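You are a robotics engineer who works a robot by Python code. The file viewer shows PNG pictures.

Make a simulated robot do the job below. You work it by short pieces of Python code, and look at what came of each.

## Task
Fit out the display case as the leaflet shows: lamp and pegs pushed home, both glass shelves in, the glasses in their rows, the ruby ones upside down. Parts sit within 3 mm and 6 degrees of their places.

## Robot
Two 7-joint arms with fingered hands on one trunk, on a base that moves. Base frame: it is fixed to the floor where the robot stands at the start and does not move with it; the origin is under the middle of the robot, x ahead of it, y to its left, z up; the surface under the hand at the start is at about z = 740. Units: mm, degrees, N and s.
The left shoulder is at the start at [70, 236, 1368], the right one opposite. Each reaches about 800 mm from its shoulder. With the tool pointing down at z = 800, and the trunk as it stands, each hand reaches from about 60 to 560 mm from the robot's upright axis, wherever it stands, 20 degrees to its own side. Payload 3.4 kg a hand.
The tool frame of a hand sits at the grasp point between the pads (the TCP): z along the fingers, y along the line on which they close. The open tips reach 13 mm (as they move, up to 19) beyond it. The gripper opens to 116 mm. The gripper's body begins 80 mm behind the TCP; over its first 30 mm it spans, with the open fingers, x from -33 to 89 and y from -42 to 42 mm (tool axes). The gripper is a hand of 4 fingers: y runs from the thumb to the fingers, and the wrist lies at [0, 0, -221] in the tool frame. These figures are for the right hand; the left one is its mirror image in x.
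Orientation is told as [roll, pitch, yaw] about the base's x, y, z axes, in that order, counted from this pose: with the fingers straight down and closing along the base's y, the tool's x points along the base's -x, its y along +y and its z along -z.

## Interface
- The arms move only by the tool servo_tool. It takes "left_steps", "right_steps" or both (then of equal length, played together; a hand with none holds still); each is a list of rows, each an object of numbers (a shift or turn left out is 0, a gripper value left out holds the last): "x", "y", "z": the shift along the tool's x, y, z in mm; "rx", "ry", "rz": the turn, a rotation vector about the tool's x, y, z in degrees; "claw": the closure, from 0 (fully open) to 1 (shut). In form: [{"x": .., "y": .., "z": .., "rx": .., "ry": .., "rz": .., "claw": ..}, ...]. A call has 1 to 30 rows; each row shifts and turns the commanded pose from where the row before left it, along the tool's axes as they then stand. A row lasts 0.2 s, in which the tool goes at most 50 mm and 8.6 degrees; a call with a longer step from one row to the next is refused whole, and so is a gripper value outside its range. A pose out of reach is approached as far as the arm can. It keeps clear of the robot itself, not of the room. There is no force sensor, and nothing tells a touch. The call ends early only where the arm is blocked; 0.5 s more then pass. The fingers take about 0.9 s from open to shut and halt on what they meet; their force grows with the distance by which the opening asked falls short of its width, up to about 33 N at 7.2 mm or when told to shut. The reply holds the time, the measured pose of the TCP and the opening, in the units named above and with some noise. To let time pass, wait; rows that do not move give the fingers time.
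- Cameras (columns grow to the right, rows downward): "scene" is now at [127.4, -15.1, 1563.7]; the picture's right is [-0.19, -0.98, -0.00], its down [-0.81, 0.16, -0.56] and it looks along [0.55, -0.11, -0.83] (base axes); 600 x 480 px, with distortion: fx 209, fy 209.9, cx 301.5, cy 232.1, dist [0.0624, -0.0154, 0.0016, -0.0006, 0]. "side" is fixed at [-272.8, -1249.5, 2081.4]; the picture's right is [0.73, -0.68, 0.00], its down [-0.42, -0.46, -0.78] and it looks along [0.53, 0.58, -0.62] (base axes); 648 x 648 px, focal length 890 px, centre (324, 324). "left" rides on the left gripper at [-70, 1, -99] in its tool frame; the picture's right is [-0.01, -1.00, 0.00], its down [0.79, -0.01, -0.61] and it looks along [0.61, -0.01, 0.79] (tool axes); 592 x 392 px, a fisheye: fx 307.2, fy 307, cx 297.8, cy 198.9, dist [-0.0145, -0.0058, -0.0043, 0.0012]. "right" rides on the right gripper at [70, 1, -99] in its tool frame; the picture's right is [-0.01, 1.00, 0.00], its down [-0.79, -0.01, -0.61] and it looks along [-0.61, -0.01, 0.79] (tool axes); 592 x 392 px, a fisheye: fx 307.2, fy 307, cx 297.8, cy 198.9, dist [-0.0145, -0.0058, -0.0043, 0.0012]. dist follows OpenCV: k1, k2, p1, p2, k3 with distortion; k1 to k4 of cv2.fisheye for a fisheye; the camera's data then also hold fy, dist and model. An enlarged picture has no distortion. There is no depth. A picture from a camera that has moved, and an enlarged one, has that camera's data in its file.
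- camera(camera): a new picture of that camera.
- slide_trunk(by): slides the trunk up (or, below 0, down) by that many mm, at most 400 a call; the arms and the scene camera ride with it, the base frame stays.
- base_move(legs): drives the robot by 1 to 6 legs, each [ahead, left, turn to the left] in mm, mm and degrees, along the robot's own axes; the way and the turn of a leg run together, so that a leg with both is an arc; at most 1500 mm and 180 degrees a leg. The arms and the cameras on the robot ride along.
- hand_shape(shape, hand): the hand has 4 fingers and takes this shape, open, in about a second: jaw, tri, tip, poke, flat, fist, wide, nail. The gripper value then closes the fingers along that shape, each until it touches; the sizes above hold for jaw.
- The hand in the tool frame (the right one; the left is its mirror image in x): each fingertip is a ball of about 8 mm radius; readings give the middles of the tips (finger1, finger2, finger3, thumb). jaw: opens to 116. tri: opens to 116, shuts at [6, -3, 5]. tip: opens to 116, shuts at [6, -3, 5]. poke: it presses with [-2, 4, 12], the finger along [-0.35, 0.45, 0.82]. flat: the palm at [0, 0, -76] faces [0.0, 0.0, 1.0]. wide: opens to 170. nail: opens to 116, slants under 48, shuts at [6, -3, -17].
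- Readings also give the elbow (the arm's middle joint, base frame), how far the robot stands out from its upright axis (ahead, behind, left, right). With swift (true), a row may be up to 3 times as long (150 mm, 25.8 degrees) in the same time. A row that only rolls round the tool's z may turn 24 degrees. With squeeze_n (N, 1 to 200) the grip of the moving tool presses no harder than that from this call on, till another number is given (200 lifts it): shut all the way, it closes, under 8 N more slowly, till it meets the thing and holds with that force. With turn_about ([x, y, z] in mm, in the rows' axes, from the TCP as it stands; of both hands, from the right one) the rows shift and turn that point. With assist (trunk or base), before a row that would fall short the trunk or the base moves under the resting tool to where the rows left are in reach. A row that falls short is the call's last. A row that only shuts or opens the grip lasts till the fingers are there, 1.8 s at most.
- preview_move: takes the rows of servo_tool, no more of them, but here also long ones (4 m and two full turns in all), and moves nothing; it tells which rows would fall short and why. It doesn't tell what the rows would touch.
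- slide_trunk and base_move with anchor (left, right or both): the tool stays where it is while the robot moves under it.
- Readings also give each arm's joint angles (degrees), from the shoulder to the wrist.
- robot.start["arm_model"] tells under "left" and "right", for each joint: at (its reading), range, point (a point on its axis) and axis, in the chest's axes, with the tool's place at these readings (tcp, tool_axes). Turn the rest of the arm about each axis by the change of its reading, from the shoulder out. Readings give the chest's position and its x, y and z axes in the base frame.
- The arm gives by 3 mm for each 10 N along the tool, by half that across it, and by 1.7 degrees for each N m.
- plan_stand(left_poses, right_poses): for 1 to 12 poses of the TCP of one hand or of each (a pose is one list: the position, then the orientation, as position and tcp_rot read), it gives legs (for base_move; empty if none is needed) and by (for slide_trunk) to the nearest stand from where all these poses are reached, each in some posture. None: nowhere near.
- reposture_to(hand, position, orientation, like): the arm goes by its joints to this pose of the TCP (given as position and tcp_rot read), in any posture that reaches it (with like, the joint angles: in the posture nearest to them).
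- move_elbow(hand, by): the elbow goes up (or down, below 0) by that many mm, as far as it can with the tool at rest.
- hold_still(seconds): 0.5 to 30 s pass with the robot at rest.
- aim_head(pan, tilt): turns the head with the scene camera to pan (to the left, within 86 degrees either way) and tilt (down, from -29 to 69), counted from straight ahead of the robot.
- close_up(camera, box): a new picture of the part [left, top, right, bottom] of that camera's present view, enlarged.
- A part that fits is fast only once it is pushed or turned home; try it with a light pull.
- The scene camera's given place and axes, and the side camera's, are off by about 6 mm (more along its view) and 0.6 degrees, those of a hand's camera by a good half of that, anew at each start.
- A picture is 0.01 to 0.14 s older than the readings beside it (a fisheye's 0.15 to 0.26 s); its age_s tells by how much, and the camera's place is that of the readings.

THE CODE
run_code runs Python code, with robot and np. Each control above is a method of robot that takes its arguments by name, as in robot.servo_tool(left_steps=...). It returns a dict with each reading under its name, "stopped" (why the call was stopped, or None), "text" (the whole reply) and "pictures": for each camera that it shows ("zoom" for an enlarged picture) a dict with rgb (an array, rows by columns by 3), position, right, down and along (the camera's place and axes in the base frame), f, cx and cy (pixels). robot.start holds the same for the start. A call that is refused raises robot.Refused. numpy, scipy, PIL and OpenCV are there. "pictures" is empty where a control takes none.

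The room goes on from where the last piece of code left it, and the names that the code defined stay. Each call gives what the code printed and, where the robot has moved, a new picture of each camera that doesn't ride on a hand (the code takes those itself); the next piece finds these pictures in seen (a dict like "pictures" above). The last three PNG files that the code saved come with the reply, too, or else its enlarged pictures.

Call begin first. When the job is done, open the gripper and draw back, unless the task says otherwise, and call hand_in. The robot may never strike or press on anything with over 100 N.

Request:
begin()

```text
The code runs in /workdir/runs/start0.
t: 0.0
left_position: [464.2, 79.8, 1253.5]
left_tcp_rot: [0.1, -0.1, 0.0]
left_opening: 115.8
left_shape: jaw
left_fingertips: [[-18.6, 65.5, 4.8], [19.2, 65.7, 4.2], [19.0, -65.9, 4.6], [-19.2, -66.2, 5.2]]
left_joint angles: [107.3, 28.9, -92.2, 94.5, -74.5, 94.8, -24.0]
left_elbow: [311.9, 344.9, 1442.4]
right_position: [349.9, -216.6, 1269.8]
right_tcp_rot: [0.0, 0.1, 0.0]
right_opening: 115.7
right_shape: jaw
right_fingertips: [[19.0, 65.6, 4.9], [-19.1, 66.2, 5.2], [-19.9, -66.2, 4.6], [18.6, -65.9, 5.2]]
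right_joint angles: [-17.0, 128.1, 36.5, 128.4, -52.7, 78.4, 142.5]
right_elbow: [147.7, -443.1, 1534.9]
trunk travel left (down, up): [-875.0, 65.0]
robot x, y, heading: [-1.4, -0.7, 0.1]
stands out: [559.0, 263.0, 405.0, 516.0]
chest position: [2.9, 0.5, 1367.8]
chest axes: [[1.0, 0.0, -0.0025], [0.0, 1.0, 0.0006], [0.0025, -0.0006, 1.0]]
head pan, tilt: [-11.0, 55.5]
at 0 s; pictures: scene, side
```

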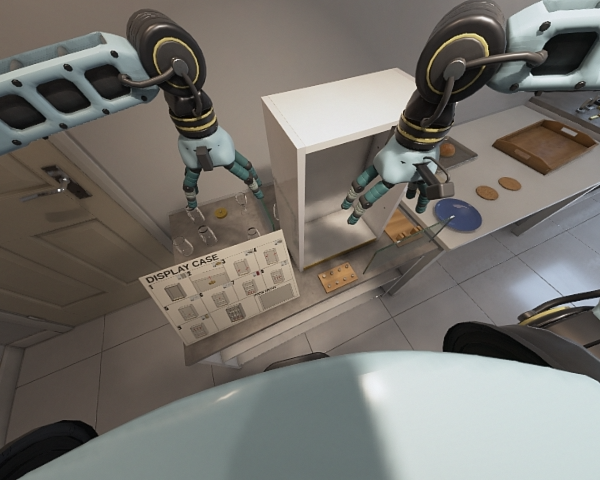

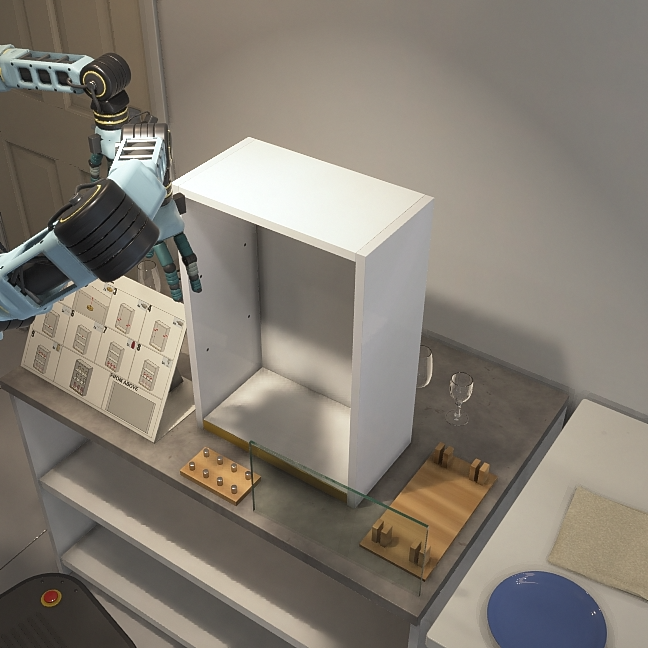

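```python
from PIL import Image
import cv2, json
def save(p,name):
    Image.fromarray(p['rgb']).save(name)
r=robot.close_up(camera='scene',box=[130,220,310,350]); save(r['pictures']['zoom'],'a.png'); print(r['text'])
r=robot.close_up(camera='side',box=[10,270,200,450]); save(r['pictures']['zoom'],'b.png')
print({k:v for k,v in robot.start.items() if k not in('pictures',)})
print(r['pictures']['zoom'].keys())
```

```text
3.44 times; it has an f, cx and cy of its own
{'stopped': None, 'text': 't: 0.0\nleft_position: [464.2, 79.8, 1253.5]\nleft_tcp_rot: [0.1, -0.1, 0.0]\nleft_opening: 115.8\nleft_shape: jaw\nleft_fingertips: [[-18.6, 65.5, 4.8], [19.2, 65.7, 4.2], [19.0, -65.9, 4.6], [-19.2, -66.2, 5.2]]\nleft_joint angles: [107.3, 28.9, -92.2, 94.5, -74.5, 94.8, -24.0]\nleft_elbow: [311.9, 344.9, 1442.4]\nright_position: [349.9, -216.6, 1269.8]\nright_tcp_rot: [0.0, 0.1, 0.0]\nright_opening: 115.7\nright_shape: jaw\nright_fingertips: [[19.0, 65.6, 4.9], [-19.1, 66.2, 5.2], [-19.9, -66.2, 4.6], [18.6, -65.9, 5.2]]\nright_joint angles: [-17.0, 128.1, 36.5, 128.4, -52.7, 78.4, 142.5]\nright_elbow: [147.7, -443.1, 1534.9]\ntrunk travel left (down, up): [-875.0, 65.0]\nrobot x, y, heading: [-1.4, -0.7, 0.1]\nstands out: [559.0, 263.0, 405.0, 516.0]\nchest position: [2.9, 0.5, 1367.8]\nchest axes: [[1.0, 0.0, -0.0025], [0.0, 1.0, 0.0006], [0.0025, -0.0006, 1.0]]\nhead pan, tilt: [-11.0, 55.5]', 't': 0.0, 'left_position': [464.2, 79.8, 1253.5], 'left_tcp_rot': [0.1, -0.1, 0.0], 'left_opening': 115.8, 'left_shape': 'jaw', 'left_fingertips': [[-18.6, 65.5, 4.8], [19.2, 65.7, 4.2], [19.0, -65.9, 4.6], [-19.2, -66.2, 5.2]], 'left_joint angles': [107.3, 28.9, -92.2, 94.5, -74.5, 94.8, -24.0], 'left_elbow': [311.9, 344.9, 1442.4], 'right_position': [349.9, -216.6, 1269.8], 'right_tcp_rot':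 [0.0, 0.1, 0.0], 'right_opening': 115.7, 'right_shape': 'jaw', 'right_fingertips': [[19.0, 65.6, 4.9], [-19.1, 66.2, 5.2], [-19.9, -66.2, 4.6], [18.6, -65.9, 5.2]], 'right_joint angles': [-17.0, 128.1, 36.5, 128.4, -52.7, 78.4, 142.5], 'right_elbow': [147.7, -443.1, 1534.9], 'trunk travel left (down, up)': [-875.0, 65.0], 'robot x, y, heading': [-1.4, -0.7, 0.1], 'stands out': [559.0, 263.0, 405.0, 516.0], 'chest position': [2.9, 0.5, 1367.8], 'chest axes': [[1.0, 0.0, -0.0025], [0.0, 1.0, 0.0006], [0.0025, -0.0006, 1.0]], 'head pan, tilt': [-11.0, 55.5], 'arm_model': {'left': {'at': [107.29, 28.92, -92.23, 94.53, -74.54, 94.85, -24.0], 'range': [[-66.0, 170.0], [-23.0, 147.0], [-147.0, 147.0], [2.0, 144.0], [-164.0, 164.0], [-115.0, 115.0], [-172.0, 172.0]], 'point': [[66.6, 170.0, 0.2], [66.6, 236.9, 0.1], [135.1, 276.5, 21.6], [308.6, 344.1, 74.9], [372.9, 267.5, 91.0], [456.5, 79.7, 109.0], [456.8, 79.7, 54.0]], 'axis': [[0.0, -1.0, 0.0006], [-0.2996, 0.0005, 0.9541], [-0.8351, -0.4837, -0.2619], [0.2814, 0.0336, -0.959], [-0.4053, 0.91, -0.0871], [0.9134, 0.4072, 0.0043], [-0.005, 0.0006, 1.0]], 'slides': [False, False, False, False, False, False, False], 'tcp': [457.6, 79.6, -112.4], 'tool_axes': [[-1.0, -0.0004, -0.005], [-0.0004, 1.0, -0.0006], [0.005, -0.0006, -1.0]]}, 'right': {'at': [-16.96, 128.14, 36.49, 128.44, -52.67, 78.38, 142.47], 'range': [[-66.0, 170.0], [-23.0, 147.0], [-147.0, 147.0], [2.0, 144.0], [-164.0, 164.0], [-115.0, 115.0], [-172.0, 172.0]], 'point': [[66.6, -168.4, 0.4], [66.6, -235.3, 0.4], [81.3, -299.8, 48.9], [141.4, -439.8, 168.3], [219.6, -375.5, 166.1], [342.9, -215.2, 124.9], [343.2, -215.3, 69.9]], 'axis': [[0.0, -1.0, 0.0006], [-0.9572, 0.0002, 0.2893], [0.1786, -0.7862, 0.5916], [-0.3863, 0.4969, 0.7771], [0.5977, 0.7765, -0.1994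], [-0.7929, 0.6094, -0.0035], [0.004, -0.0005, -1.0]], 'slides': [False, False, False, False, False, False, False], 'tcp': [343.8, -215.4, -96.5], 'tool_axes': [[-1.0, 0.0002, -0.004], [0.0002, 1.0, -0.0005], [0.004, -0.0005, -1.0]]}}}
dict_keys(['position', 'right', 'down', 'along', 'f', 'cx', 'cy', 'age_s', 'rgb'])
at 0 s; pictures: a.png, b.png
```

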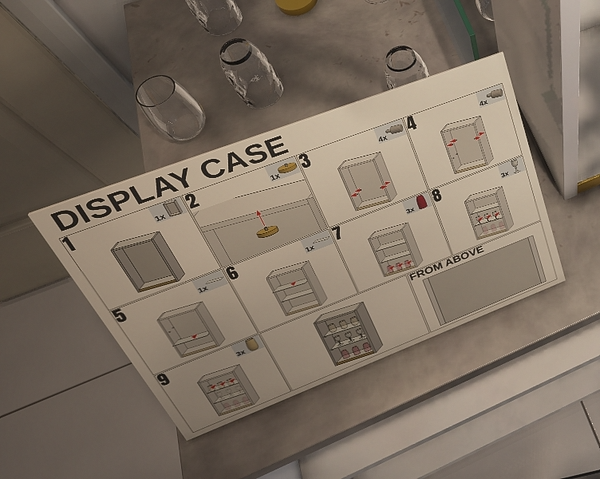

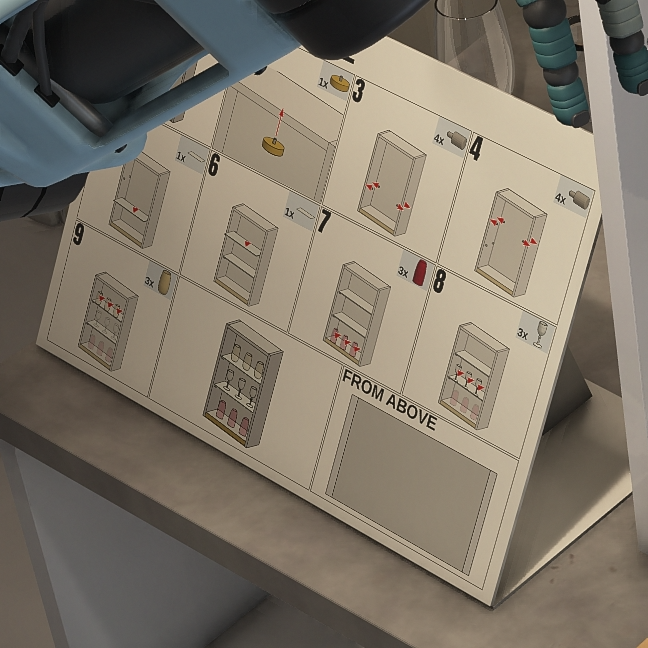

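```python
r=robot.camera(camera='left'); L=r['pictures']['left']; print({k:v for k,v in L.items() if k!='rgb'})
r=robot.camera(camera='right'); R_=r['pictures']['right']
Image.fromarray(np.vstack([L['rgb'],R_['rgb']])).save('a.png')
r=robot.close_up(camera='scene',box=[150,170,300,290]); save(r['pictures']['zoom'],'b.png')
r=robot.close_up(camera='side',box=[330,320,530,620]); save(r['pictures']['zoom'],'c.png')
```

```text
{'position': array([ 534.5,   77.9, 1352.3]), 'right': array([ 9.9e-03, -1.0e+00, -8.0e-04]), 'down': array([-0.795 , -0.0084,  0.6066]), 'along': array([-0.6066, -0.0053, -0.795 ]), 'f': 307.2, 'cx': 297.8, 'cy': 198.9, 'fy': 307.0, 'dist': array([-0.0145, -0.0058, -0.0043,  0.0012]), 'model': 'fisheye', 'age_s': 0.189}
at 0 s; pictures: a.png, b.png, c.png
```

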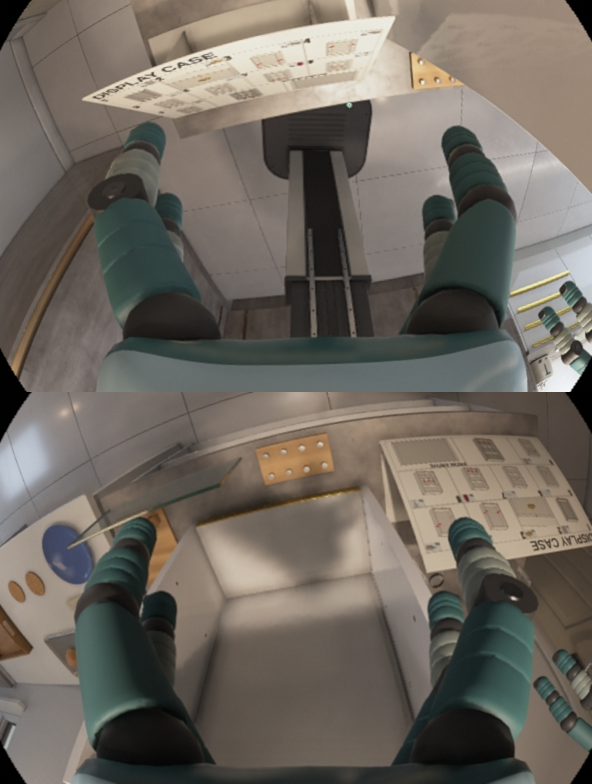

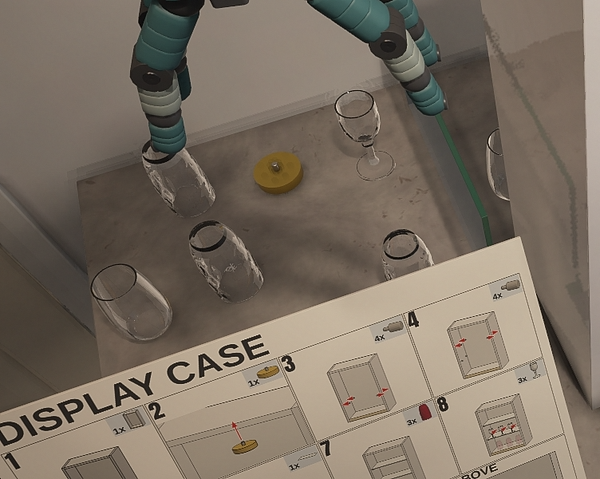

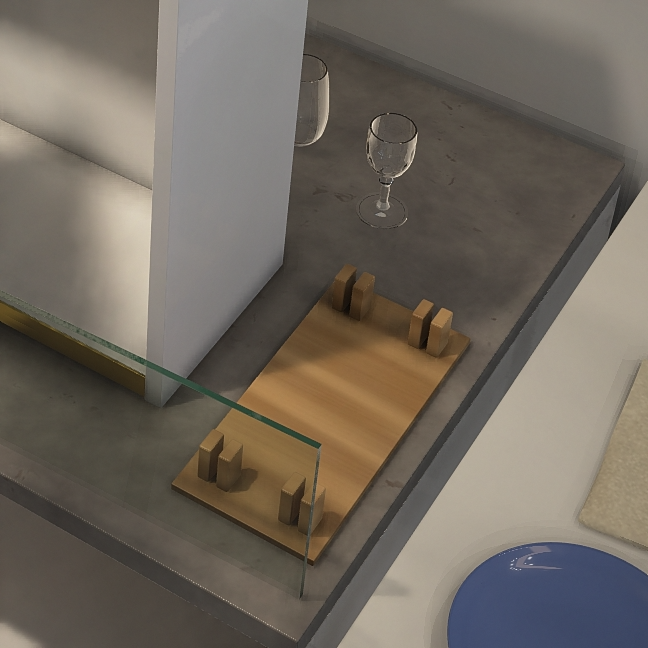

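```python
from scipy.spatial.transform import Rotation as Rot
np.set_printoptions(precision=1,suppress=True,linewidth=160)
def ray(p,u,v):
    f=p['f']; fy=p.get('fy',f) or f
    K=np.array([[f,0,p['cx']],[0,fy,p['cy']],[0,0,1.]])
    pt=np.array([[[u,v]]],float)
    d=p.get('dist',None)
    if d is None: x,y=(u-p['cx'])/f,(v-p['cy'])/fy
    elif p.get('model')=='fisheye':
        a=np.array([(u-p['cx'])/f,(v-p['cy'])/fy]); td=np.linalg.norm(a); th=td
        for _ in range(20):
            th=td/(1+d[0]*th**2+d[1]*th**4+d[2]*th**6+d[3]*th**8)
        a=a/max(td,1e-9)*np.sin(th)
        w=a[0]*np.array(p['right'])+a[1]*np.array(p['down'])+np.cos(th)*np.array(p['along'])
        return np.array(p['position'],float),w/np.linalg.norm(w)
    else: x,y=cv2.undistortPoints(pt,K,np.array(d,float))[0,0]
    w=x*np.array(p['right'])+y*np.array(p['down'])+np.array(p['along'])
    return np.array(p['position'],float),w/np.linalg.norm(w)
def proj(p,X):
    X=np.atleast_2d(np.array(X,float))-np.array(p['position'])
    c=np.stack([X@np.array(p['right']),X@np.array(p['down']),X@np.array(p['along'])],1)
    f=p['f']; fy=p.get('fy',f) or f; d=p.get('dist',None)
    if d is None: a=c[:,:2]/c[:,2:]
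    elif p.get('model')=='fisheye':
        rr=np.linalg.norm(c[:,:2],axis=1); th=np.arctan2(rr,c[:,2]); td=th*(1+d[0]*th**2+d[1]*th**4+d[2]*th**6+d[3]*th**8)
        a=c[:,:2]/np.maximum(rr,1e-9)[:,None]*td[:,None]
    else:
        x,y=(c[:,:2]/c[:,2:]).T; r2=x*x+y*y; k=1+d[0]*r2+d[1]*r2**2+d[4]*r2**3
        a=np.stack([x*k+2*d[2]*x*y+d[3]*(r2+2*x*x),y*k+d[2]*(r2+2*y*y)+2*d[3]*x*y],1)
    o=np.stack([a[:,0]*f+p['cx'],a[:,1]*fy+p['cy']],1)
    return o if len(o)>1 else o[0]
def onplane(p,u,v,z=740,n=(0,0,1),p0=None):
    o,w=ray(p,u,v); n=np.array(n,float)
    if p0 is None: p0=np.array([0,0,z],float)
    return o+w*((np.array(p0)-o)@n)/(w@n)
def tri(*obs):
    A=np.zeros((3,3)); b=np.zeros(3); rs=[]
    for p,u,v in obs:
        o,w=ray(p,u,v); M=np.eye(3)-np.outer(w,w); A+=M; b+=M@o; rs.append((o,w))
    X=np.linalg.solve(A,b)
    return X,[round(float(np.linalg.norm(np.cross(X-o,w))),1) for o,w in rs]
PIC={}
def zoom(cam,box,name=None):
    p=robot.close_up(camera=cam,box=[float(b) for b in box])['pictures']['zoom']
    if name: PIC[name]=p; save(p,name+'.png')
    return p
def shot(cam,name=None):
    p=robot.camera(camera=cam)['pictures'][cam]
    if name: PIC[name]=p; save(p,name+'.png')
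    return p
S0=robot.start['pictures']['scene']; D0=robot.start['pictures']['side']
for nm,a,b in [('top front left',(304,149),(174,183)),('top back left',(262,98),(249,137)),('top back right',(395,68),(434,198)),('bottom front left',(303,270),(201,426)),('bot front right',(380,239),(356,507))]:
    print(nm,tri((S0,*a),(D0,*b)),onplane(D0,*b))
print('table corners',onplane(D0,420,618),onplane(D0,570,388),onplane(D0,0,383),onplane(S0,185,366),onplane(S0,169,215))
zoom('scene',[165,195,235,260],'a')
zoom('scene',[205,180,285,250],'b')
zoom('scene',[310,190,460,310],'c')
```

```text
top front left (array([ 455.9,  -85.4, 1328.2]), [6.1, 6.1]) [1010.3  808.8  740. ]
top back left (array([ 664.3,  -29.4, 1324.8]), [7.1, 7.1]) [1370.1  892.7  740. ]
top back right (array([ 766. , -404.3, 1317.8]), [10.4, 10.4]) [1522.5  213.7  740. ]
bottom front left (array([464.2, -88.5, 749.9]), [18.3, 18.3]) [448.8 -84.7 740. ]
bot front right (array([ 551.7, -464.2,  745.4]), [15.8, 15.8]) [ 536.5 -464.8  740. ]
table corners [ 447.  -713.1  740. ] [1123.  -545.9  740. ] [199.5 330.3 740. ] [239.  347.7 740. ] [905.6 499.8 740. ]
at 0 s; pictures: a.png, b.png, c.png
```

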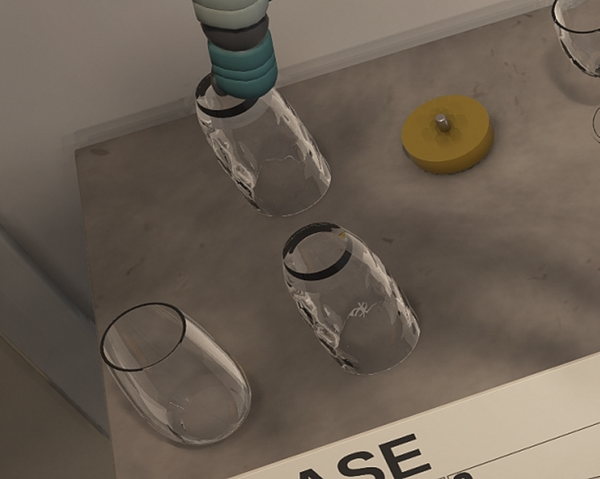

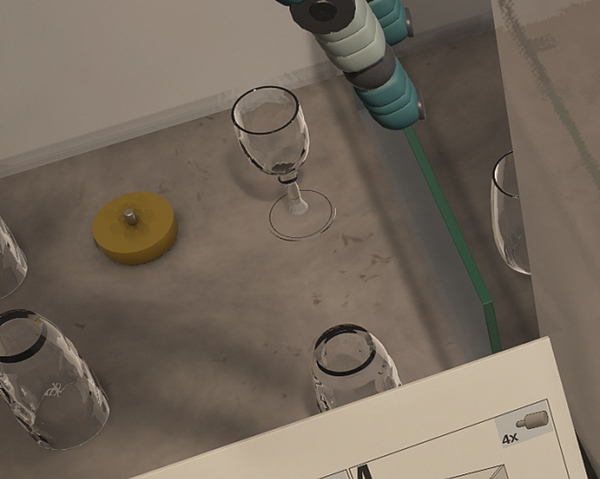

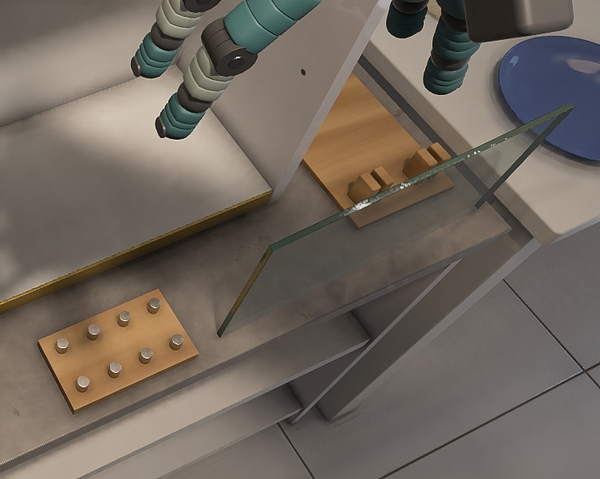

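```python
import time
R0=np.diag([-1.,1,-1])
def rpy2R(a): return Rot.from_euler('xyz',a,degrees=True).as_matrix()@R0
def R2rpy(R): return Rot.from_matrix(R@R0.T).as_euler('xyz',degrees=True)
def rv(v): return Rot.from_rotvec(np.radians(np.array(v,float))).as_matrix()
def unit(v): v=np.array(v,float); return v/np.linalg.norm(v)
ST=dict(robot.start)
def upd(r):
    for k,v in r.items():
        if k not in('pictures',): ST[k]=v
    return r
def pose(h): return np.array(ST[h+'_position'],float),rpy2R(ST[h+'_tcp_rot'])
AM=robot.start['arm_model']
def fk_chest(h,q):
    m=AM[h]; R=np.eye(3); t=np.zeros(3); pts=[]; axs=[]
    for i in range(7):
        a=unit(m['axis'][i]); p=np.array(m['point'][i])
        pts.append(R@p+t); axs.append(R@a)
        Ri=rv(a*(q[i]-m['at'][i]))
        t=R@(p-Ri@p)+t; R=R@Ri
    return R@np.array(m['tcp'])+t, R@np.array(m['tool_axes']).T, np.array(pts), np.array(axs)
def chest(): return np.array(ST['chest position'],float),np.array(ST['chest axes'],float).T
def fk(h,q,ch=None):
    c,C=ch or chest(); p,R,pts,axs=fk_chest(h,q)
    return C@p+c,C@R,pts@C.T+c,axs@C.T
for h in('left','right'):
    p,R,pts,axs=fk(h,ST[h+'_joint angles']); print(p,R2rpy(R),pts[3],pts[5])
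    p,R,pts,axs=fk_chest(h,[0]*7); print('zero',p,R,pts,axs,sep='\n')
r=robot.hold_still(seconds=0.5); print(r['text'])
print([m for m in dir(robot) if not m.startswith('_')])
```

```text
[ 460.3   79.8 1254.6] [-0.1 -0.2  0. ] [ 311.7  344.5 1442.2] [ 459.7   80.1 1476. ]
zero
[  68.5  236.4 -798.3]
[[ 0.  1.  0.]
 [ 1. -0. -0.]
 [-0.  0. -1.]]
[[  66.6  170.     0.2]
 [  66.5  236.9    0.2]
 [  66.8  236.8  -81.8]
 [  95.9  236.7 -273.3]
 [  67.5  236.6 -370.5]
 [  67.9  236.5 -576.9]
 [  68.1  236.4 -631.9]]
[[ 0. -1.  0.]
 [ 1. -0.  0.]
 [-0.  0.  1.]
 [-0. -1.  0.]
 [-0.  0.  1.]
 [-0. -1.  0.]
 [-0.  0.  1.]]
[ 346.7 -215.  1270.3] [ 0.  -0.1 -0.1] [ 144.8 -439.5 1535.3] [ 346.3 -215.  1491.7]
zero
[  68.6 -235.6 -798. ]
[[-0.  1.  0.]
 [ 1.  0. -0.]
 [-0.  0. -1.]]
[[  66.6 -168.4    0.4]
 [  66.6 -235.3    0.4]
 [  66.9 -235.3  -81.6]
 [  96.  -235.4 -273. ]
 [  67.5 -235.5 -370.2]
 [  68.1 -235.7 -576.6]
 [  68.2 -235.6 -631.6]]
[[ 0. -1.  0.]
 [-1.  0. -0.]
 [ 0. -0. -1.]
 [-0. -1.  0.]
 [ 0. -0. -1.]
 [ 0. -1.  0.]
 [ 0. -0. -1.]]
t: 0.5
left_position: [463.7, 79.5, 1253.1]
left_tcp_rot: [0.2, 0.0, 0.0]
left_opening: 115.8
left_shape: jaw
left_fingertips: [[-18.6, 65.5, 4.8], [19.2, 65.7, 4.2], [19.0, -65.9, 4.6], [-19.2, -66.2, 5.2]]
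left_joint angles: [107.3, 28.9, -92.2, 94.6, -74.5, 94.9, -23.9]
left_elbow: [310.7, 347.1, 1443.3]
right_position: [349.4, -216.8, 1270.0]
right_tcp_rot: [0.1, 0.1, 0.0]
right_opening: 115.7
right_shape: jaw
right_fingertips: [[19.0, 65.6, 4.9], [-19.1, 66.2, 5.2], [-19.9, -66.2, 4.6], [18.6, -65.9, 5.2]]
right_joint angles: [-16.9, 128.1, 36.5, 128.5, -52.6, 78.5, 142.4]
right_elbow: [147.7, -443.1, 1534.9]
trunk travel left (down, up): [-875.0, 65.0]
robot x, y, heading: [-1.4, -0.7, 0.1]
stands out: [559.0, 263.0, 404.0, 517.0]
chest position: [2.8, 0.5, 1367.8]
chest axes: [[1.0, 0.0, -0.0024], [0.0, 1.0, 0.0006], [0.0024, -0.0006, 1.0]]
head pan, tilt: [-11.0, 55.5]
['Refused', 'start']
at 1 s; pictures: scene, side
```

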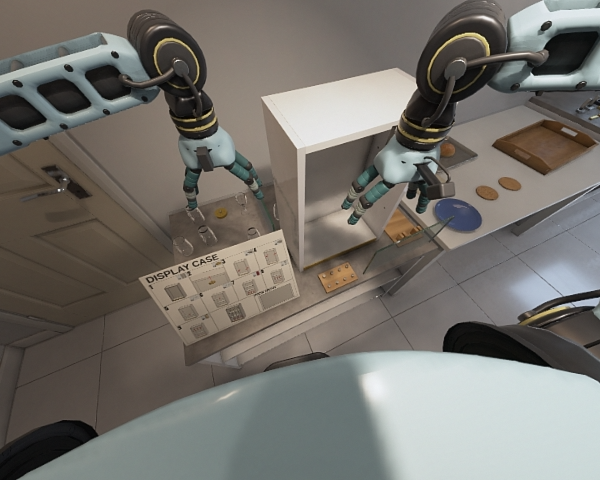

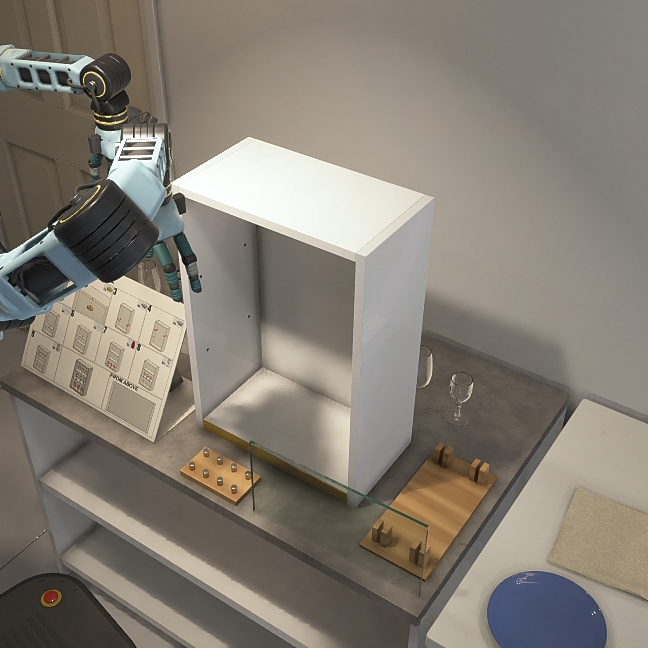

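```python
lib='''
from scipy.optimize import least_squares
def rotvec(R): return np.degrees(Rot.from_matrix(R).as_rotvec())
LIM={h:np.array(AM[h]['range'],float) for h in AM}
def ik(h,p,R,q0,ch=None,it=60,margin=3):
    q=np.array(q0,float); lo,hi=LIM[h][:,0]+margin,LIM[h][:,1]-margin; q=np.clip(q,lo,hi)
    for _ in range(it):
        P,Rq,pts,axs=fk(h,q,ch)
        e=np.r_[p-P,Rot.from_matrix(R@Rq.T).as_rotvec()*200]
        if np.linalg.norm(e)<0.05: break
        J=np.vstack([np.cross(axs,P-pts).T,axs.T*200])
        act=np.ones(7)
        for k in range(2):
            Ja=J*act
            dq=np.degrees(Ja.T@np.linalg.solve(Ja@Ja.T+np.eye(6)*100,e))
            bad=((q<=lo+1e-6)&(dq<0))|((q>=hi-1e-6)&(dq>0))
            if not bad.any(): break
            act[bad]=0
        m=np.abs(dq).max()
        if m>20: dq*=20/m
        q=np.clip(q+dq,lo,hi)
    return q,float(np.linalg.norm(e))
def ik_all(h,p,R,ch=None,n=40,seed=0):
    rng=np.random.default_rng(seed); out=[]
    for _ in range(n):
        q,e=ik(h,p,R,rng.uniform(LIM[h][:,0],LIM[h][:,1]),ch)
        if e<0.5: out.append(q)
    return out
def qnow(h): return np.array(ST[h+'_joint angles'],float)
def rows_between(p0,Ra,p1,Rb,step=25,astep=6,n=None):
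    w=rotvec(Ra.T@Rb); d=np.array(p1,float)-p0
    if n is None: n=max(1,int(np.ceil(np.linalg.norm(d)/step)),int(np.ceil(np.linalg.norm(w)/astep)))
    rows=[]
    for i in range(n):
        Ri=Ra@rv(w*i/n); s=Ri.T@d/n
        rows.append(dict(x=float(s[0]),y=float(s[1]),z=float(s[2]),rx=float(w[0]/n),ry=float(w[1]/n),rz=float(w[2]/n)))
    return rows
def play(h,rows,**kw):
    r=None
    for i in range(0,len(rows),30):
        r=upd(robot.servo_tool(**{h+'_steps':rows[i:i+30]},**kw))
        if r['stopped']: print('STOPPED',r['stopped']); break
    return r
def path_rows(h,wps,step=25,astep=6):
    p,R=pose(h); rows=[]
    for w in wps:
        p1=np.array(w[0],float) if w[0] is not None else p; R1=w[1] if len(w)>1 and w[1] is not None else R
        rows+=rows_between(p,R,p1,R1,step,astep); p,R=p1,R1
    return rows,p,R
def go(h,wps,step=25,astep=6,claw=None,quiet=False,**kw):
    rows,p,R=path_rows(h,wps,step,astep)
    if claw is not None: rows[0]['claw']=claw
    r=play(h,rows,**kw); P,Rm=pose(h)
    if not quiet: print(h,'at',P,ST[h+'_tcp_rot'],'err',P-p,rotvec(Rm@R.T),'open',ST[h+'_opening'],'elbow',ST[h+'_elbow'],'q',ST[h+'_joint angles'])
    return r
def preview(h,wps):
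    rows,p,R=path_rows(h,wps,150,25)
    r=robot.preview_move(**{h+'_steps':rows[:30]}); print(r['text']); return r
def frame(z,x=None,y=None):
    z=unit(z)
    if x is not None:
        x=np.array(x,float); x=unit(x-z*(x@z)); y=np.cross(z,x)
    else:
        y=np.array(y,float); y=unit(y-z*(y@z)); x=np.cross(y,z)
    return np.stack([x,y,z],1)
CAMP={'left':np.array([-70,1,-99.]),'right':np.array([70,1,-99.])}
CAMA={'left':unit([.61,-.01,.79]),'right':unit([-.61,-.01,.79])}
def look_pose(h,campos,target,up=(0,0,1)):
    # tool pose that puts hand camera at campos looking at target, camera side of hand towards up
    a=unit(np.array(target,float)-campos); sgn=1 if h=='right' else -1
    F=frame(a,x=np.array(up,float)); G=frame(CAMA[h],x=[sgn,0,0])
    R=F@G.T
    return np.array(campos,float)-R@CAMP[h],R
def state():
    for k in ['t','robot x, y, heading','chest position','trunk travel left (down, up)','stands out','head pan, tilt']: print(k,ST[k],end='; ')
    print()
    for h in('left','right'): print(h,ST[h+'_position'],ST[h+'_tcp_rot'],ST[h+'_opening'],ST[h+'_shape'],'elbow',ST[h+'_elbow'],ST[h+'_joint angles'])
'''
exec(lib); open('lib1.py','w').write(lib)
print('leaf TR',tri((S0,282,230),(D0,186,304)))
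print('leaf BR',tri((S0,299,295),(D0,153,441)),onplane(S0,299,295))
print('leaf BL',tri((S0,186,346),(D0,21,366)),onplane(S0,186,346))
print('shelf TL',tri((S0,378,252),(D0,251,442)),'TR',tri((S0,453,216),(D0,428,525)),'BL',onplane(D0,253,510),onplane(S0,364,274),'BR',onplane(D0,421,593))
for nm,uv in dict(amberA=(186,249),ruby1=(210,239),ruby2=(197,219),lamp=(220,214),wine1=(244,211),ruby3top=(250,231),amberB=(277,216),shelf2=(272,232),pegboard=(338,277)).items(): print(nm,onplane(S0,*uv))
print('wine2',onplane(D0,458,420),'amberC',onplane(D0,424,383))
```

```text
leaf TR (array([ 494.7,  -26.7, 1021.5]), [13.0, 13.0])
leaf BR (array([368. , -52.7, 743. ]), [18.7, 18.7]) [388.3 -55.9 740. ]
leaf BL (array([282.3, 359.7, 731. ]), [16.7, 16.7]) [296.8 352.1 740. ]
shelf TL (array([ 406.9, -336.2,  927. ]), [14.9, 14.9]) TR (array([ 504.4, -674. ,  921. ]), [14.3, 14.3]) BL [ 386.1 -335.9  740. ] [ 423.2 -338.3  740. ] BR [ 485.2 -680.5  740. ]
amberA [689.5 398.8 740. ]
ruby1 [723.2 299.1 740. ]
ruby2 [854.5 366.  740. ]
lamp [865.9 258.  740. ]
wine1 [863.3 140.1 740. ]
ruby3top [733.1 117.3 740. ]
amberB [799.3 -20.3 740. ]
shelf2 [707.3  15.3 740. ]
pegboard [ 430.6 -228.3  740. ]
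wine2 [ 862.7 -442.8  740. ] amberC [ 896.7 -314.3  740. ]
at 1 s; pictures: none, as the robot has not moved
```

```python
upd(robot.aim_head(pan=80,tilt=45)); a=shot('scene')
upd(robot.aim_head(pan=-80,tilt=45)); b=shot('scene')
Image.fromarray(np.hstack([a['rgb'],b['rgb']])).save('a.png')
upd(robot.aim_head(pan=0,tilt=50))
print(onplane(L,262,130,z=200),onplane(L,372,105,z=200),onplane(L,270,175,z=200),onplane(L,360,175,z=200))
print('floor behind',onplane(L,230,298,z=0),onplane(L,400,280,z=0),onplane(L,130,200,z=0),onplane(L,75,170,z=0))
```

```text
[  9.9 220.8 200. ] [ 131.  -221.8  200. ] [-211.4  196.   200. ] [-205.7 -209.8  200. ]
floor behind [-1490.4   595.8     0. ] [-1258.4  -708.8     0. ] [-516.9 1113.1    0. ] [-281.7 1483.     0. ]
at 7 s; pictures: scene, side, a.png
```

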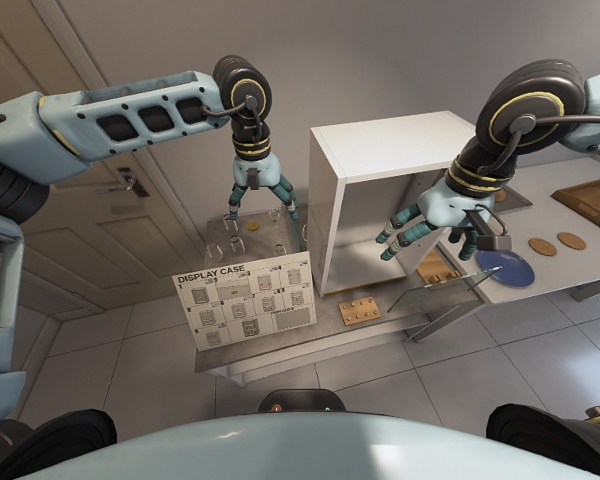

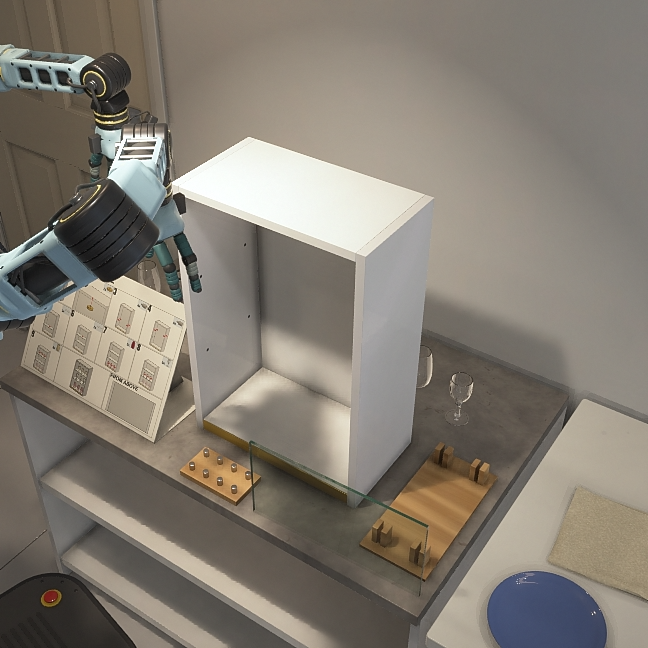

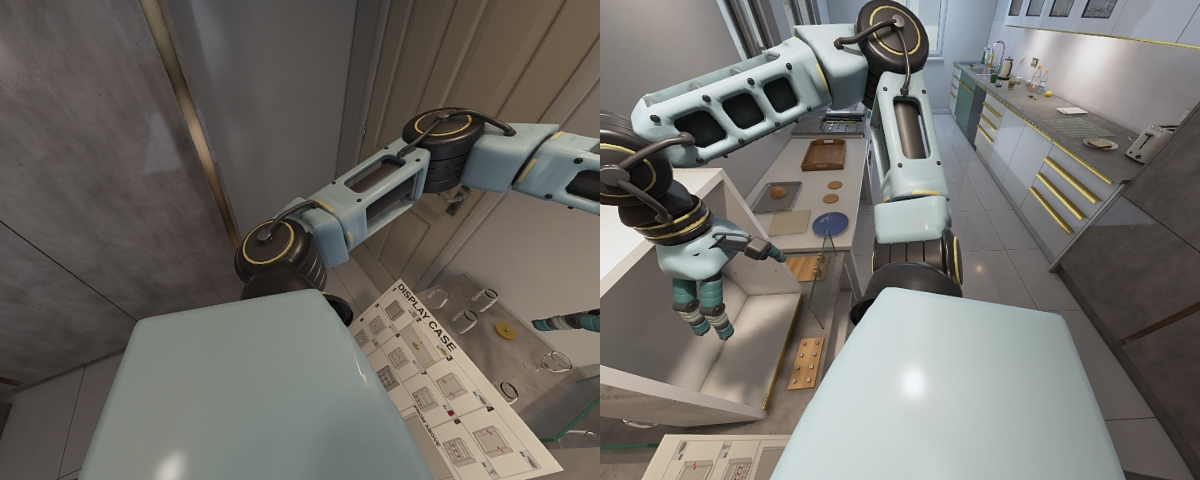

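```python
r=upd(robot.base_move(legs=[[-400,0,0],[0,0,13]])); print(r['stopped']); state()
```

```text
None
t 11.2; robot x, y, heading [-395.4, 5.9, 12.9]; chest position [-393.8, 1.1, 1368.0]; trunk travel left (down, up) [-875.0, 65.0]; stands out [559.0, 263.0, 405.0, 515.0]; head pan, tilt [-0.1, 50.0]; 
left [36.6, 179.5, 1254.6] [0.0, 0.0, 12.8] 115.8 jaw elbow [-170.8, 401.0, 1440.7] [107.3, 28.9, -92.2, 94.4, -74.5, 94.9, -24.1]
right [-9.5, -132.4, 1269.3] [0.0, 0.1, 12.9] 115.7 jaw elbow [-158.1, -400.3, 1535.1] [-16.9, 128.2, 36.5, 128.4, -52.6, 78.4, 142.4]
at 11 s; pictures: scene, side
```

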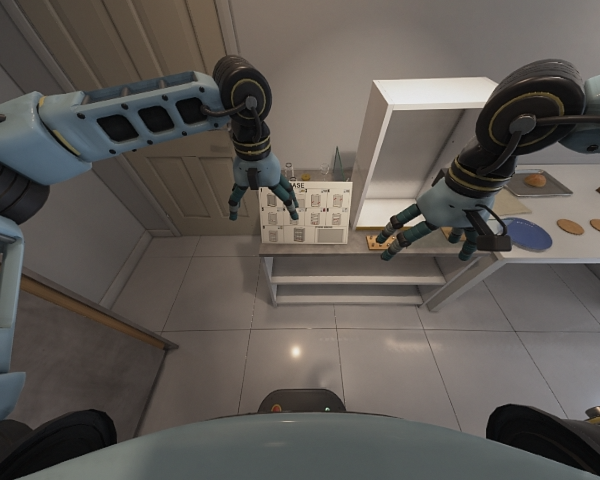

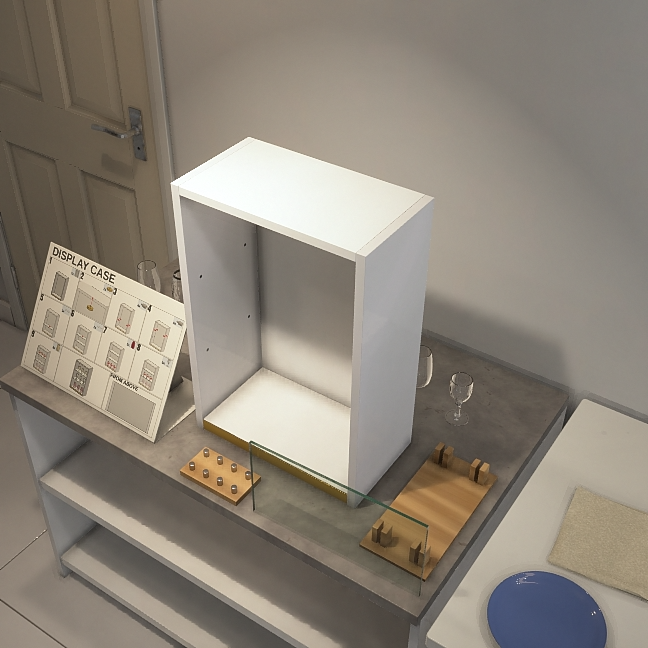

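```python
YAW=13.0
Ut=np.array([np.cos(np.radians(YAW)),np.sin(np.radians(YAW)),0]); Vt=np.array([-Ut[1],Ut[0],0]); Zt=np.array([0,0,1.])
MT=np.stack([Ut,Vt,Zt],1)
def W(u,v,z): return MT@np.array([u,v,z],float)
def T(p): return np.array(p,float)@MT
def fwd(h,yaw=0,down=0,roll=0):
    # tool z along table U turned by yaw (left +), pitched down; camera on top when roll=0
    z=np.array([np.cos(np.radians(down))*np.cos(np.radians(yaw)),np.cos(np.radians(down))*np.sin(np.radians(yaw)),-np.sin(np.radians(down))])
    up=np.array([np.sin(np.radians(down))*np.cos(np.radians(yaw)),np.sin(np.radians(down))*np.sin(np.radians(yaw)),np.cos(np.radians(down))])
    return MT@frame(z,x=up*(1 if h=='right' else -1))@rv([0,0,roll])
for h,v in(('left',95+236),('right',95-236)):
    p=W(180,v,1150); R=fwd(h); print(h,R2rpy(R))
    sols=ik_all(h,p,R,n=30)
    for q in sorted(sols,key=lambda q:q[1]): print(q,T(fk(h,q)[2][3]))
```

```text
solution.py:74: UserWarning: Gimbal lock detected. Setting third angle to zero since it is not possible to uniquely determine all angles.
left [ 13. -90.   0.]
[  -8.9  -20.    12.   117.1 -140.3   23.4 -145.3] [-328.7  238.2 1107.8]
[  -8.9  -20.    12.   117.1 -140.3   23.4 -145.3] [-328.7  238.2 1107.8]
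[  -8.9  -20.    12.   117.1 -140.3   23.4 -145.3] [-328.7  238.2 1107.8]
[  -8.9  -20.    12.   117.1 -140.3   23.4 -145.3] [-328.7  238.2 1107.8]
[  -9.7  -15.9    9.6  117.1 -145.    21.1 -137.3] [-333.   255.7 1102.7]
[ -10.5  -10.3    6.5  117.1 -153.7   18.5 -124.1] [-337.4  280.3 1097.7]
[ -10.8   -7.6    5.   117.1 -159.    17.5 -116.7] [-339.   292.5 1096. ]
[ -10.8   -7.1    4.8  117.1 -160.    17.3 -115.4] [-339.2  294.5 1095.8]
[ -10.9   -6.7    4.5  117.1 -161.    17.2 -114. ] [-339.4  296.6 1095.6]
[-11.    9.4  -3.8 117.1 160.5  17.3 -62.8] [-339.3  369.  1097.3]
[-10.5  14.4  -6.5 117.1 -29.1 -19.2 130.7] [-336.3  391.2 1101.5]
[ -9.   23.1 -11.5 117.1 139.8  23.8 -31.2] [-327.9  428.3 1112.9]
[ -8.8  24.2 -12.2 117.1 -41.2 -24.5 150.8] [-326.6  432.9 1114.7]
[ -5.8  33.7 -18.7 117.1 -47.1 -30.7 164.6] [-312.2  470.1 1133.6]
[ -4.4  36.9 -21.3 117.2 -48.2 -33.1 168.6] [-306.1  482.  1141.5]
[ -4.2  37.2 -21.6 117.2 -48.3 -33.3 169. ] [-305.5  483.1 1142.3]
[ 11.   54.2 -43.  117.2 130.6  47.2   7.5] [-261.2  536.4 1199.2]
[  91.3   54.7 -136.   117.2  -36.   -75.3 -139.1] [-140.6  537.5 1351.3]
[  16.6   57.2  -49.8  117.2  -48.9  -50.2 -169. ] [-250.1  544.  1213.4]
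[  32.6   62.1  -68.6  117.2  -47.   -56.6 -161.8] [-224.7  555.1 1245.7]
right [167.  90.   0.]
[  -9.4  -20.     9.7  116.8 -143.    21.9 -143.1] [-331.5  -57.  1108.4]
[  -9.4  -20.     9.7  116.8 -143.1   22.  -143.1] [-331.5  -57.  1108.4]
[  -9.4  -20.     9.7  116.8 -143.1   22.  -143.1] [-331.5  -57.  1108.4]
[  -9.4  -20.     9.7  116.8 -143.1   22.  -143.1] [-331.5  -57.  1108.4]
[  -9.4  -20.     9.7  116.8 -143.1   21.9 -143.1] [-331.5  -57.  1108.4]
[  -9.9  -16.5    7.7  116.8 -147.7   20.1 -135.7] [-334.7  -71.8 1104. ]
[ -10.3  -13.1    5.8  116.8 -153.1   18.6 -127.5] [-337.3  -86.6 1100.5]
[ -10.3  -13.1    5.8  116.8 -153.2   18.6 -127.4] [-337.3  -86.8 1100.4]
[ -10.5  -11.2    4.8  116.8 -156.9   17.8 -122.2] [-338.4  -95.3 1098.8]
[ -10.6   -9.9    4.1  116.8 -159.4   17.4 -118.6] [-339.1 -101.  1097.8]
[-10.6   6.8  -4.6 116.8 160.7  17.2 -65.6] [-339.4 -175.9 1095.8]
[ -9.8  13.1  -8.1 116.8 -31.  -19.7 131.1] [-335.5 -204.  1100.1]
[ -8.1  21.8 -13.2 116.8 138.7  24.5 -31.6] [-326.6 -241.3 1110.5]
[ -7.7  23.3 -14.1 116.8 -42.6 -25.4 151. ] [-324.5 -247.8 1113. ]
[ -4.3  32.9 -21.  116.8 -47.8 -32.  164.5] [-309.  -285.9 1131.8]
[ -2.9  35.7 -23.4 116.8 -48.6 -34.1 167.9] [-303.4 -296.5 1138.6]
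[ -2.4  36.7 -24.2 116.8 -48.9 -34.8 169. ] [-301.4 -300.  1141.1]
[ 12.2  52.2 -44.3 116.8 130.7  47.8   5.9] [-259.2 -349.8 1193.3]
[  90.2   52.7 -134.5  116.8  -35.   -76.3 -139.9] [-136.2 -351.6 1348.9]
[  33.8   60.   -69.7  116.8  -46.6  -57.5 -163.2] [-221.2 -369.8 1241. ]
at 11 s; pictures: none, as the robot has not moved
```

```python
import warnings; warnings.filterwarnings('ignore')
def repost(h,p,R,like=None):
    kw={}
    if like is not None:
        q,e=ik(h,p,R,like); kw['like']=[float(x) for x in q]
    r=upd(robot.reposture_to(hand=h,position=[float(x) for x in p],orientation=[float(x) for x in R2rpy(R)],**kw))
    P,Rm=pose(h); print(h,r['stopped'],T(P),'err',P-p,rotvec(Rm@R.T),'elbow',T(ST[h+'_elbow']),ST[h+'_joint angles'])
    return r
repost('left',W(100,280,1200),fwd('left',down=5),[0,40,-25,125,130,35,0])
repost('right',W(100,-120,1200),fwd('right',down=5),[0,40,-25,125,130,35,0])
state()
```

```text
left None [  99.7  280.6 1200.4] err [-0.5  0.5  0.4] [ 0.1 -0.2 -0.3] elbow [-285.9  536.7 1194.2] [2.7, 54.5, -39.3, 141.1, 141.9, 62.3, -12.4]
right None [ 100.2 -120.6 1198.8] err [ 0.4 -0.6 -1.2] [-0.2 -0.1 -0.2] elbow [-318.5 -352.1 1187.1] [-7.4, 51.3, -27.9, 141.1, 142.9, 55.4, -16.7]
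t 19.9; robot x, y, heading [-395.4, 5.9, 12.9]; chest position [-395.2, 1.1, 1368.8]; trunk travel left (down, up) [-875.0, 65.0]; stands out [505.0, 263.0, 520.0, 514.0]; head pan, tilt [-0.1, 50.0]; 
left [34.0, 295.9, 1200.4] [1.0, -85.2, 11.7] 115.8 jaw elbow [-399.7, 460.8, 1195.1] [2.6, 54.4, -39.4, 140.9, 141.6, 62.1, -12.3]
right [124.8, -95.0, 1198.8] [2.8, 85.0, -164.4] 115.8 jaw elbow [-231.1, -414.7, 1187.1] [-7.4, 51.3, -27.9, 141.1, 142.9, 55.4, -16.7]
at 20 s; pictures: scene, side
```

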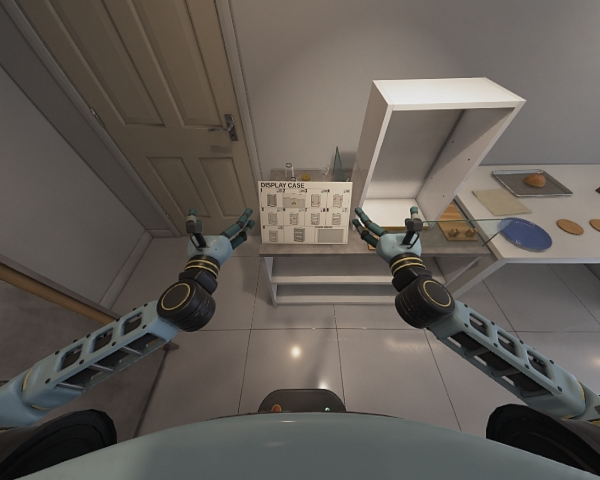

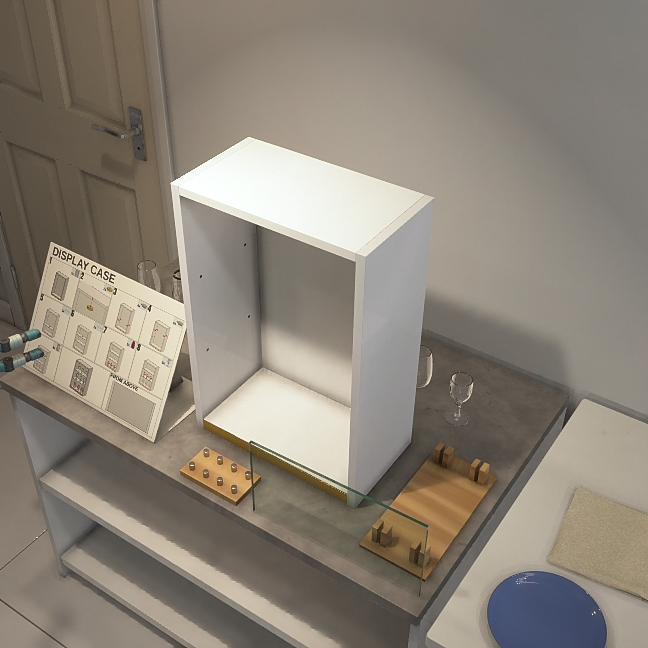

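```python
upd(robot.slide_trunk(by=-220))
p,R=look_pose('left',W(170,85,960),W(415,75,860)); print(T(p),R2rpy(R))
go('left',[(p,R)])
a=shot('left','leaf0'); state()
```

```text
[284.   80.6 919. ] [-179.3  -74.5 -169.3]
left at [258.6 142.7 916.3] [-178.7, -74.8, -169.7] err [-0.   0.3 -2.7] [-0.2  0.3  0.2] open 115.8 elbow [-204.7, 251.9, 938.4] q [37.0, -1.7, -59.1, 55.3, 92.1, 52.6, 27.0]
t 26.4; robot x, y, heading [-395.4, 5.9, 12.9]; chest position [-395.0, -1.4, 1148.7]; trunk travel left (down, up) [-655.0, 285.0]; stands out [694.0, 263.0, 297.0, 515.0]; head pan, tilt [-0.1, 50.0]; 
left [258.6, 142.7, 916.3] [-178.7, -74.8, -169.7] 115.8 jaw elbow [-204.7, 251.9, 938.4] [37.0, -1.7, -59.1, 55.3, 92.1, 52.6, 27.0]
right [124.9, -95.9, 979.8] [2.1, 85.0, -165.0] 115.8 jaw elbow [-228.6, -413.9, 966.4] [-7.8, 51.2, -27.5, 141.5, 143.0, 55.5, -17.0]
at 26 s; pictures: scene, side, leaf0.png
```

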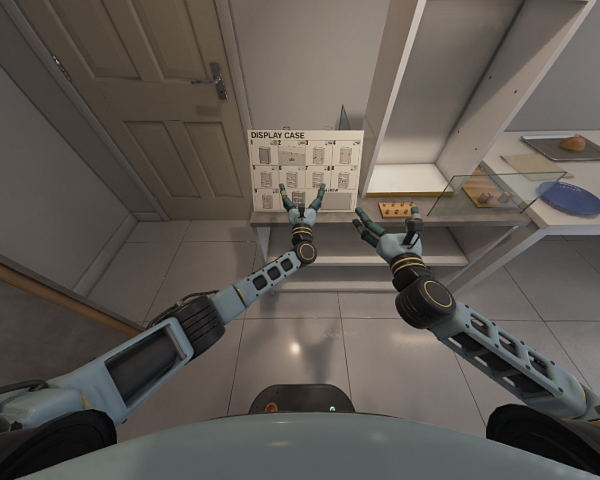

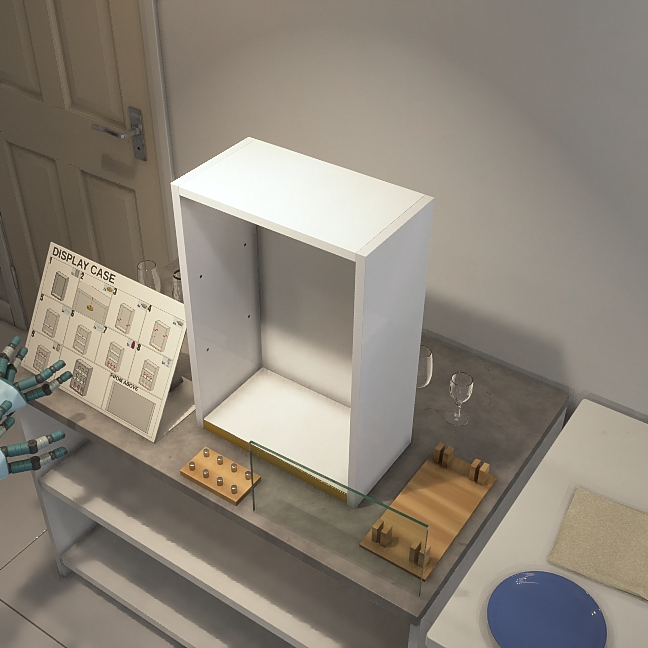

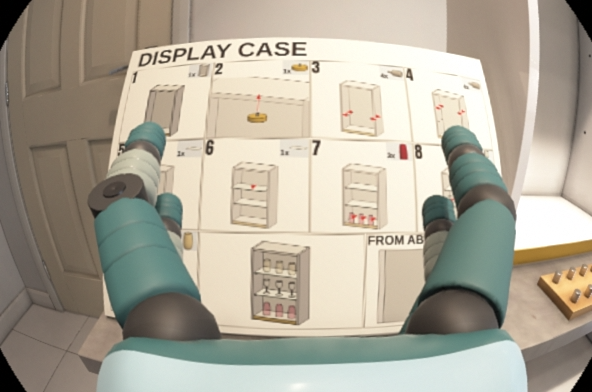

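```python
zoom('left',[205,232,355,332],'fin')
zoom('left',[205,55,325,140],'st2')
zoom('left',[305,138,425,234],'st7')
```

```text
at 26 s; pictures: fin.png, st2.png, st7.png
```

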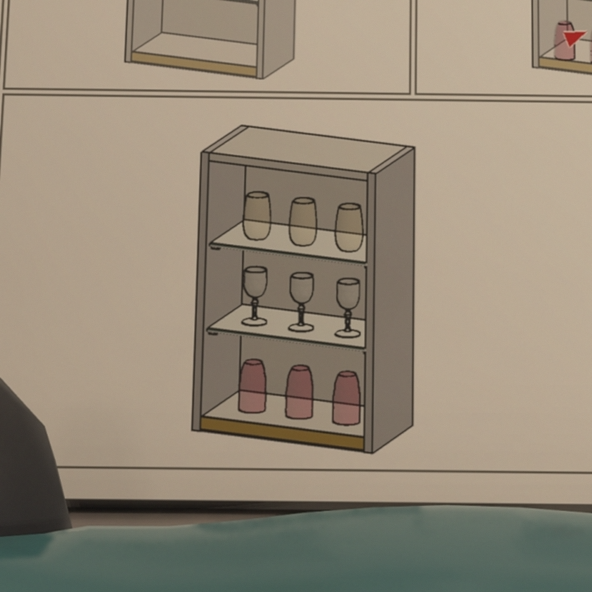

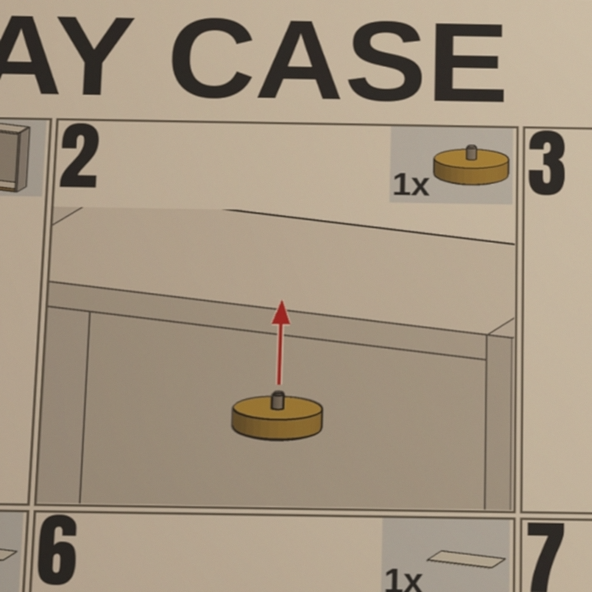

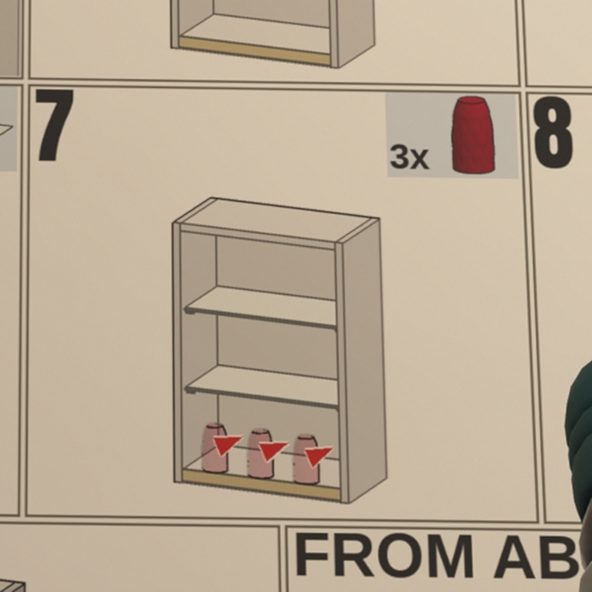

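```python
zoom('left',[305,55,415,140],'st3')
zoom('left',[198,138,312,234],'st6')
p,R=look_pose('left',W(195,-40,960),W(420,-50,880)); go('left',[(p,R)])
shot('left','leaf1')
```

```text
left at [280.8  94.6 919.1] [-179.0, -73.8, -169.7] err [-32.1  68.4  -5.2] [-0.4  1.9  0.1] open 115.8 elbow [-174.4, 190.8, 975.9] q [44.5, -15.6, -60.9, 32.4, 87.3, 55.2, 36.8]
at 28 s; pictures: scene, side, st3.png, st6.png, leaf1.png
```

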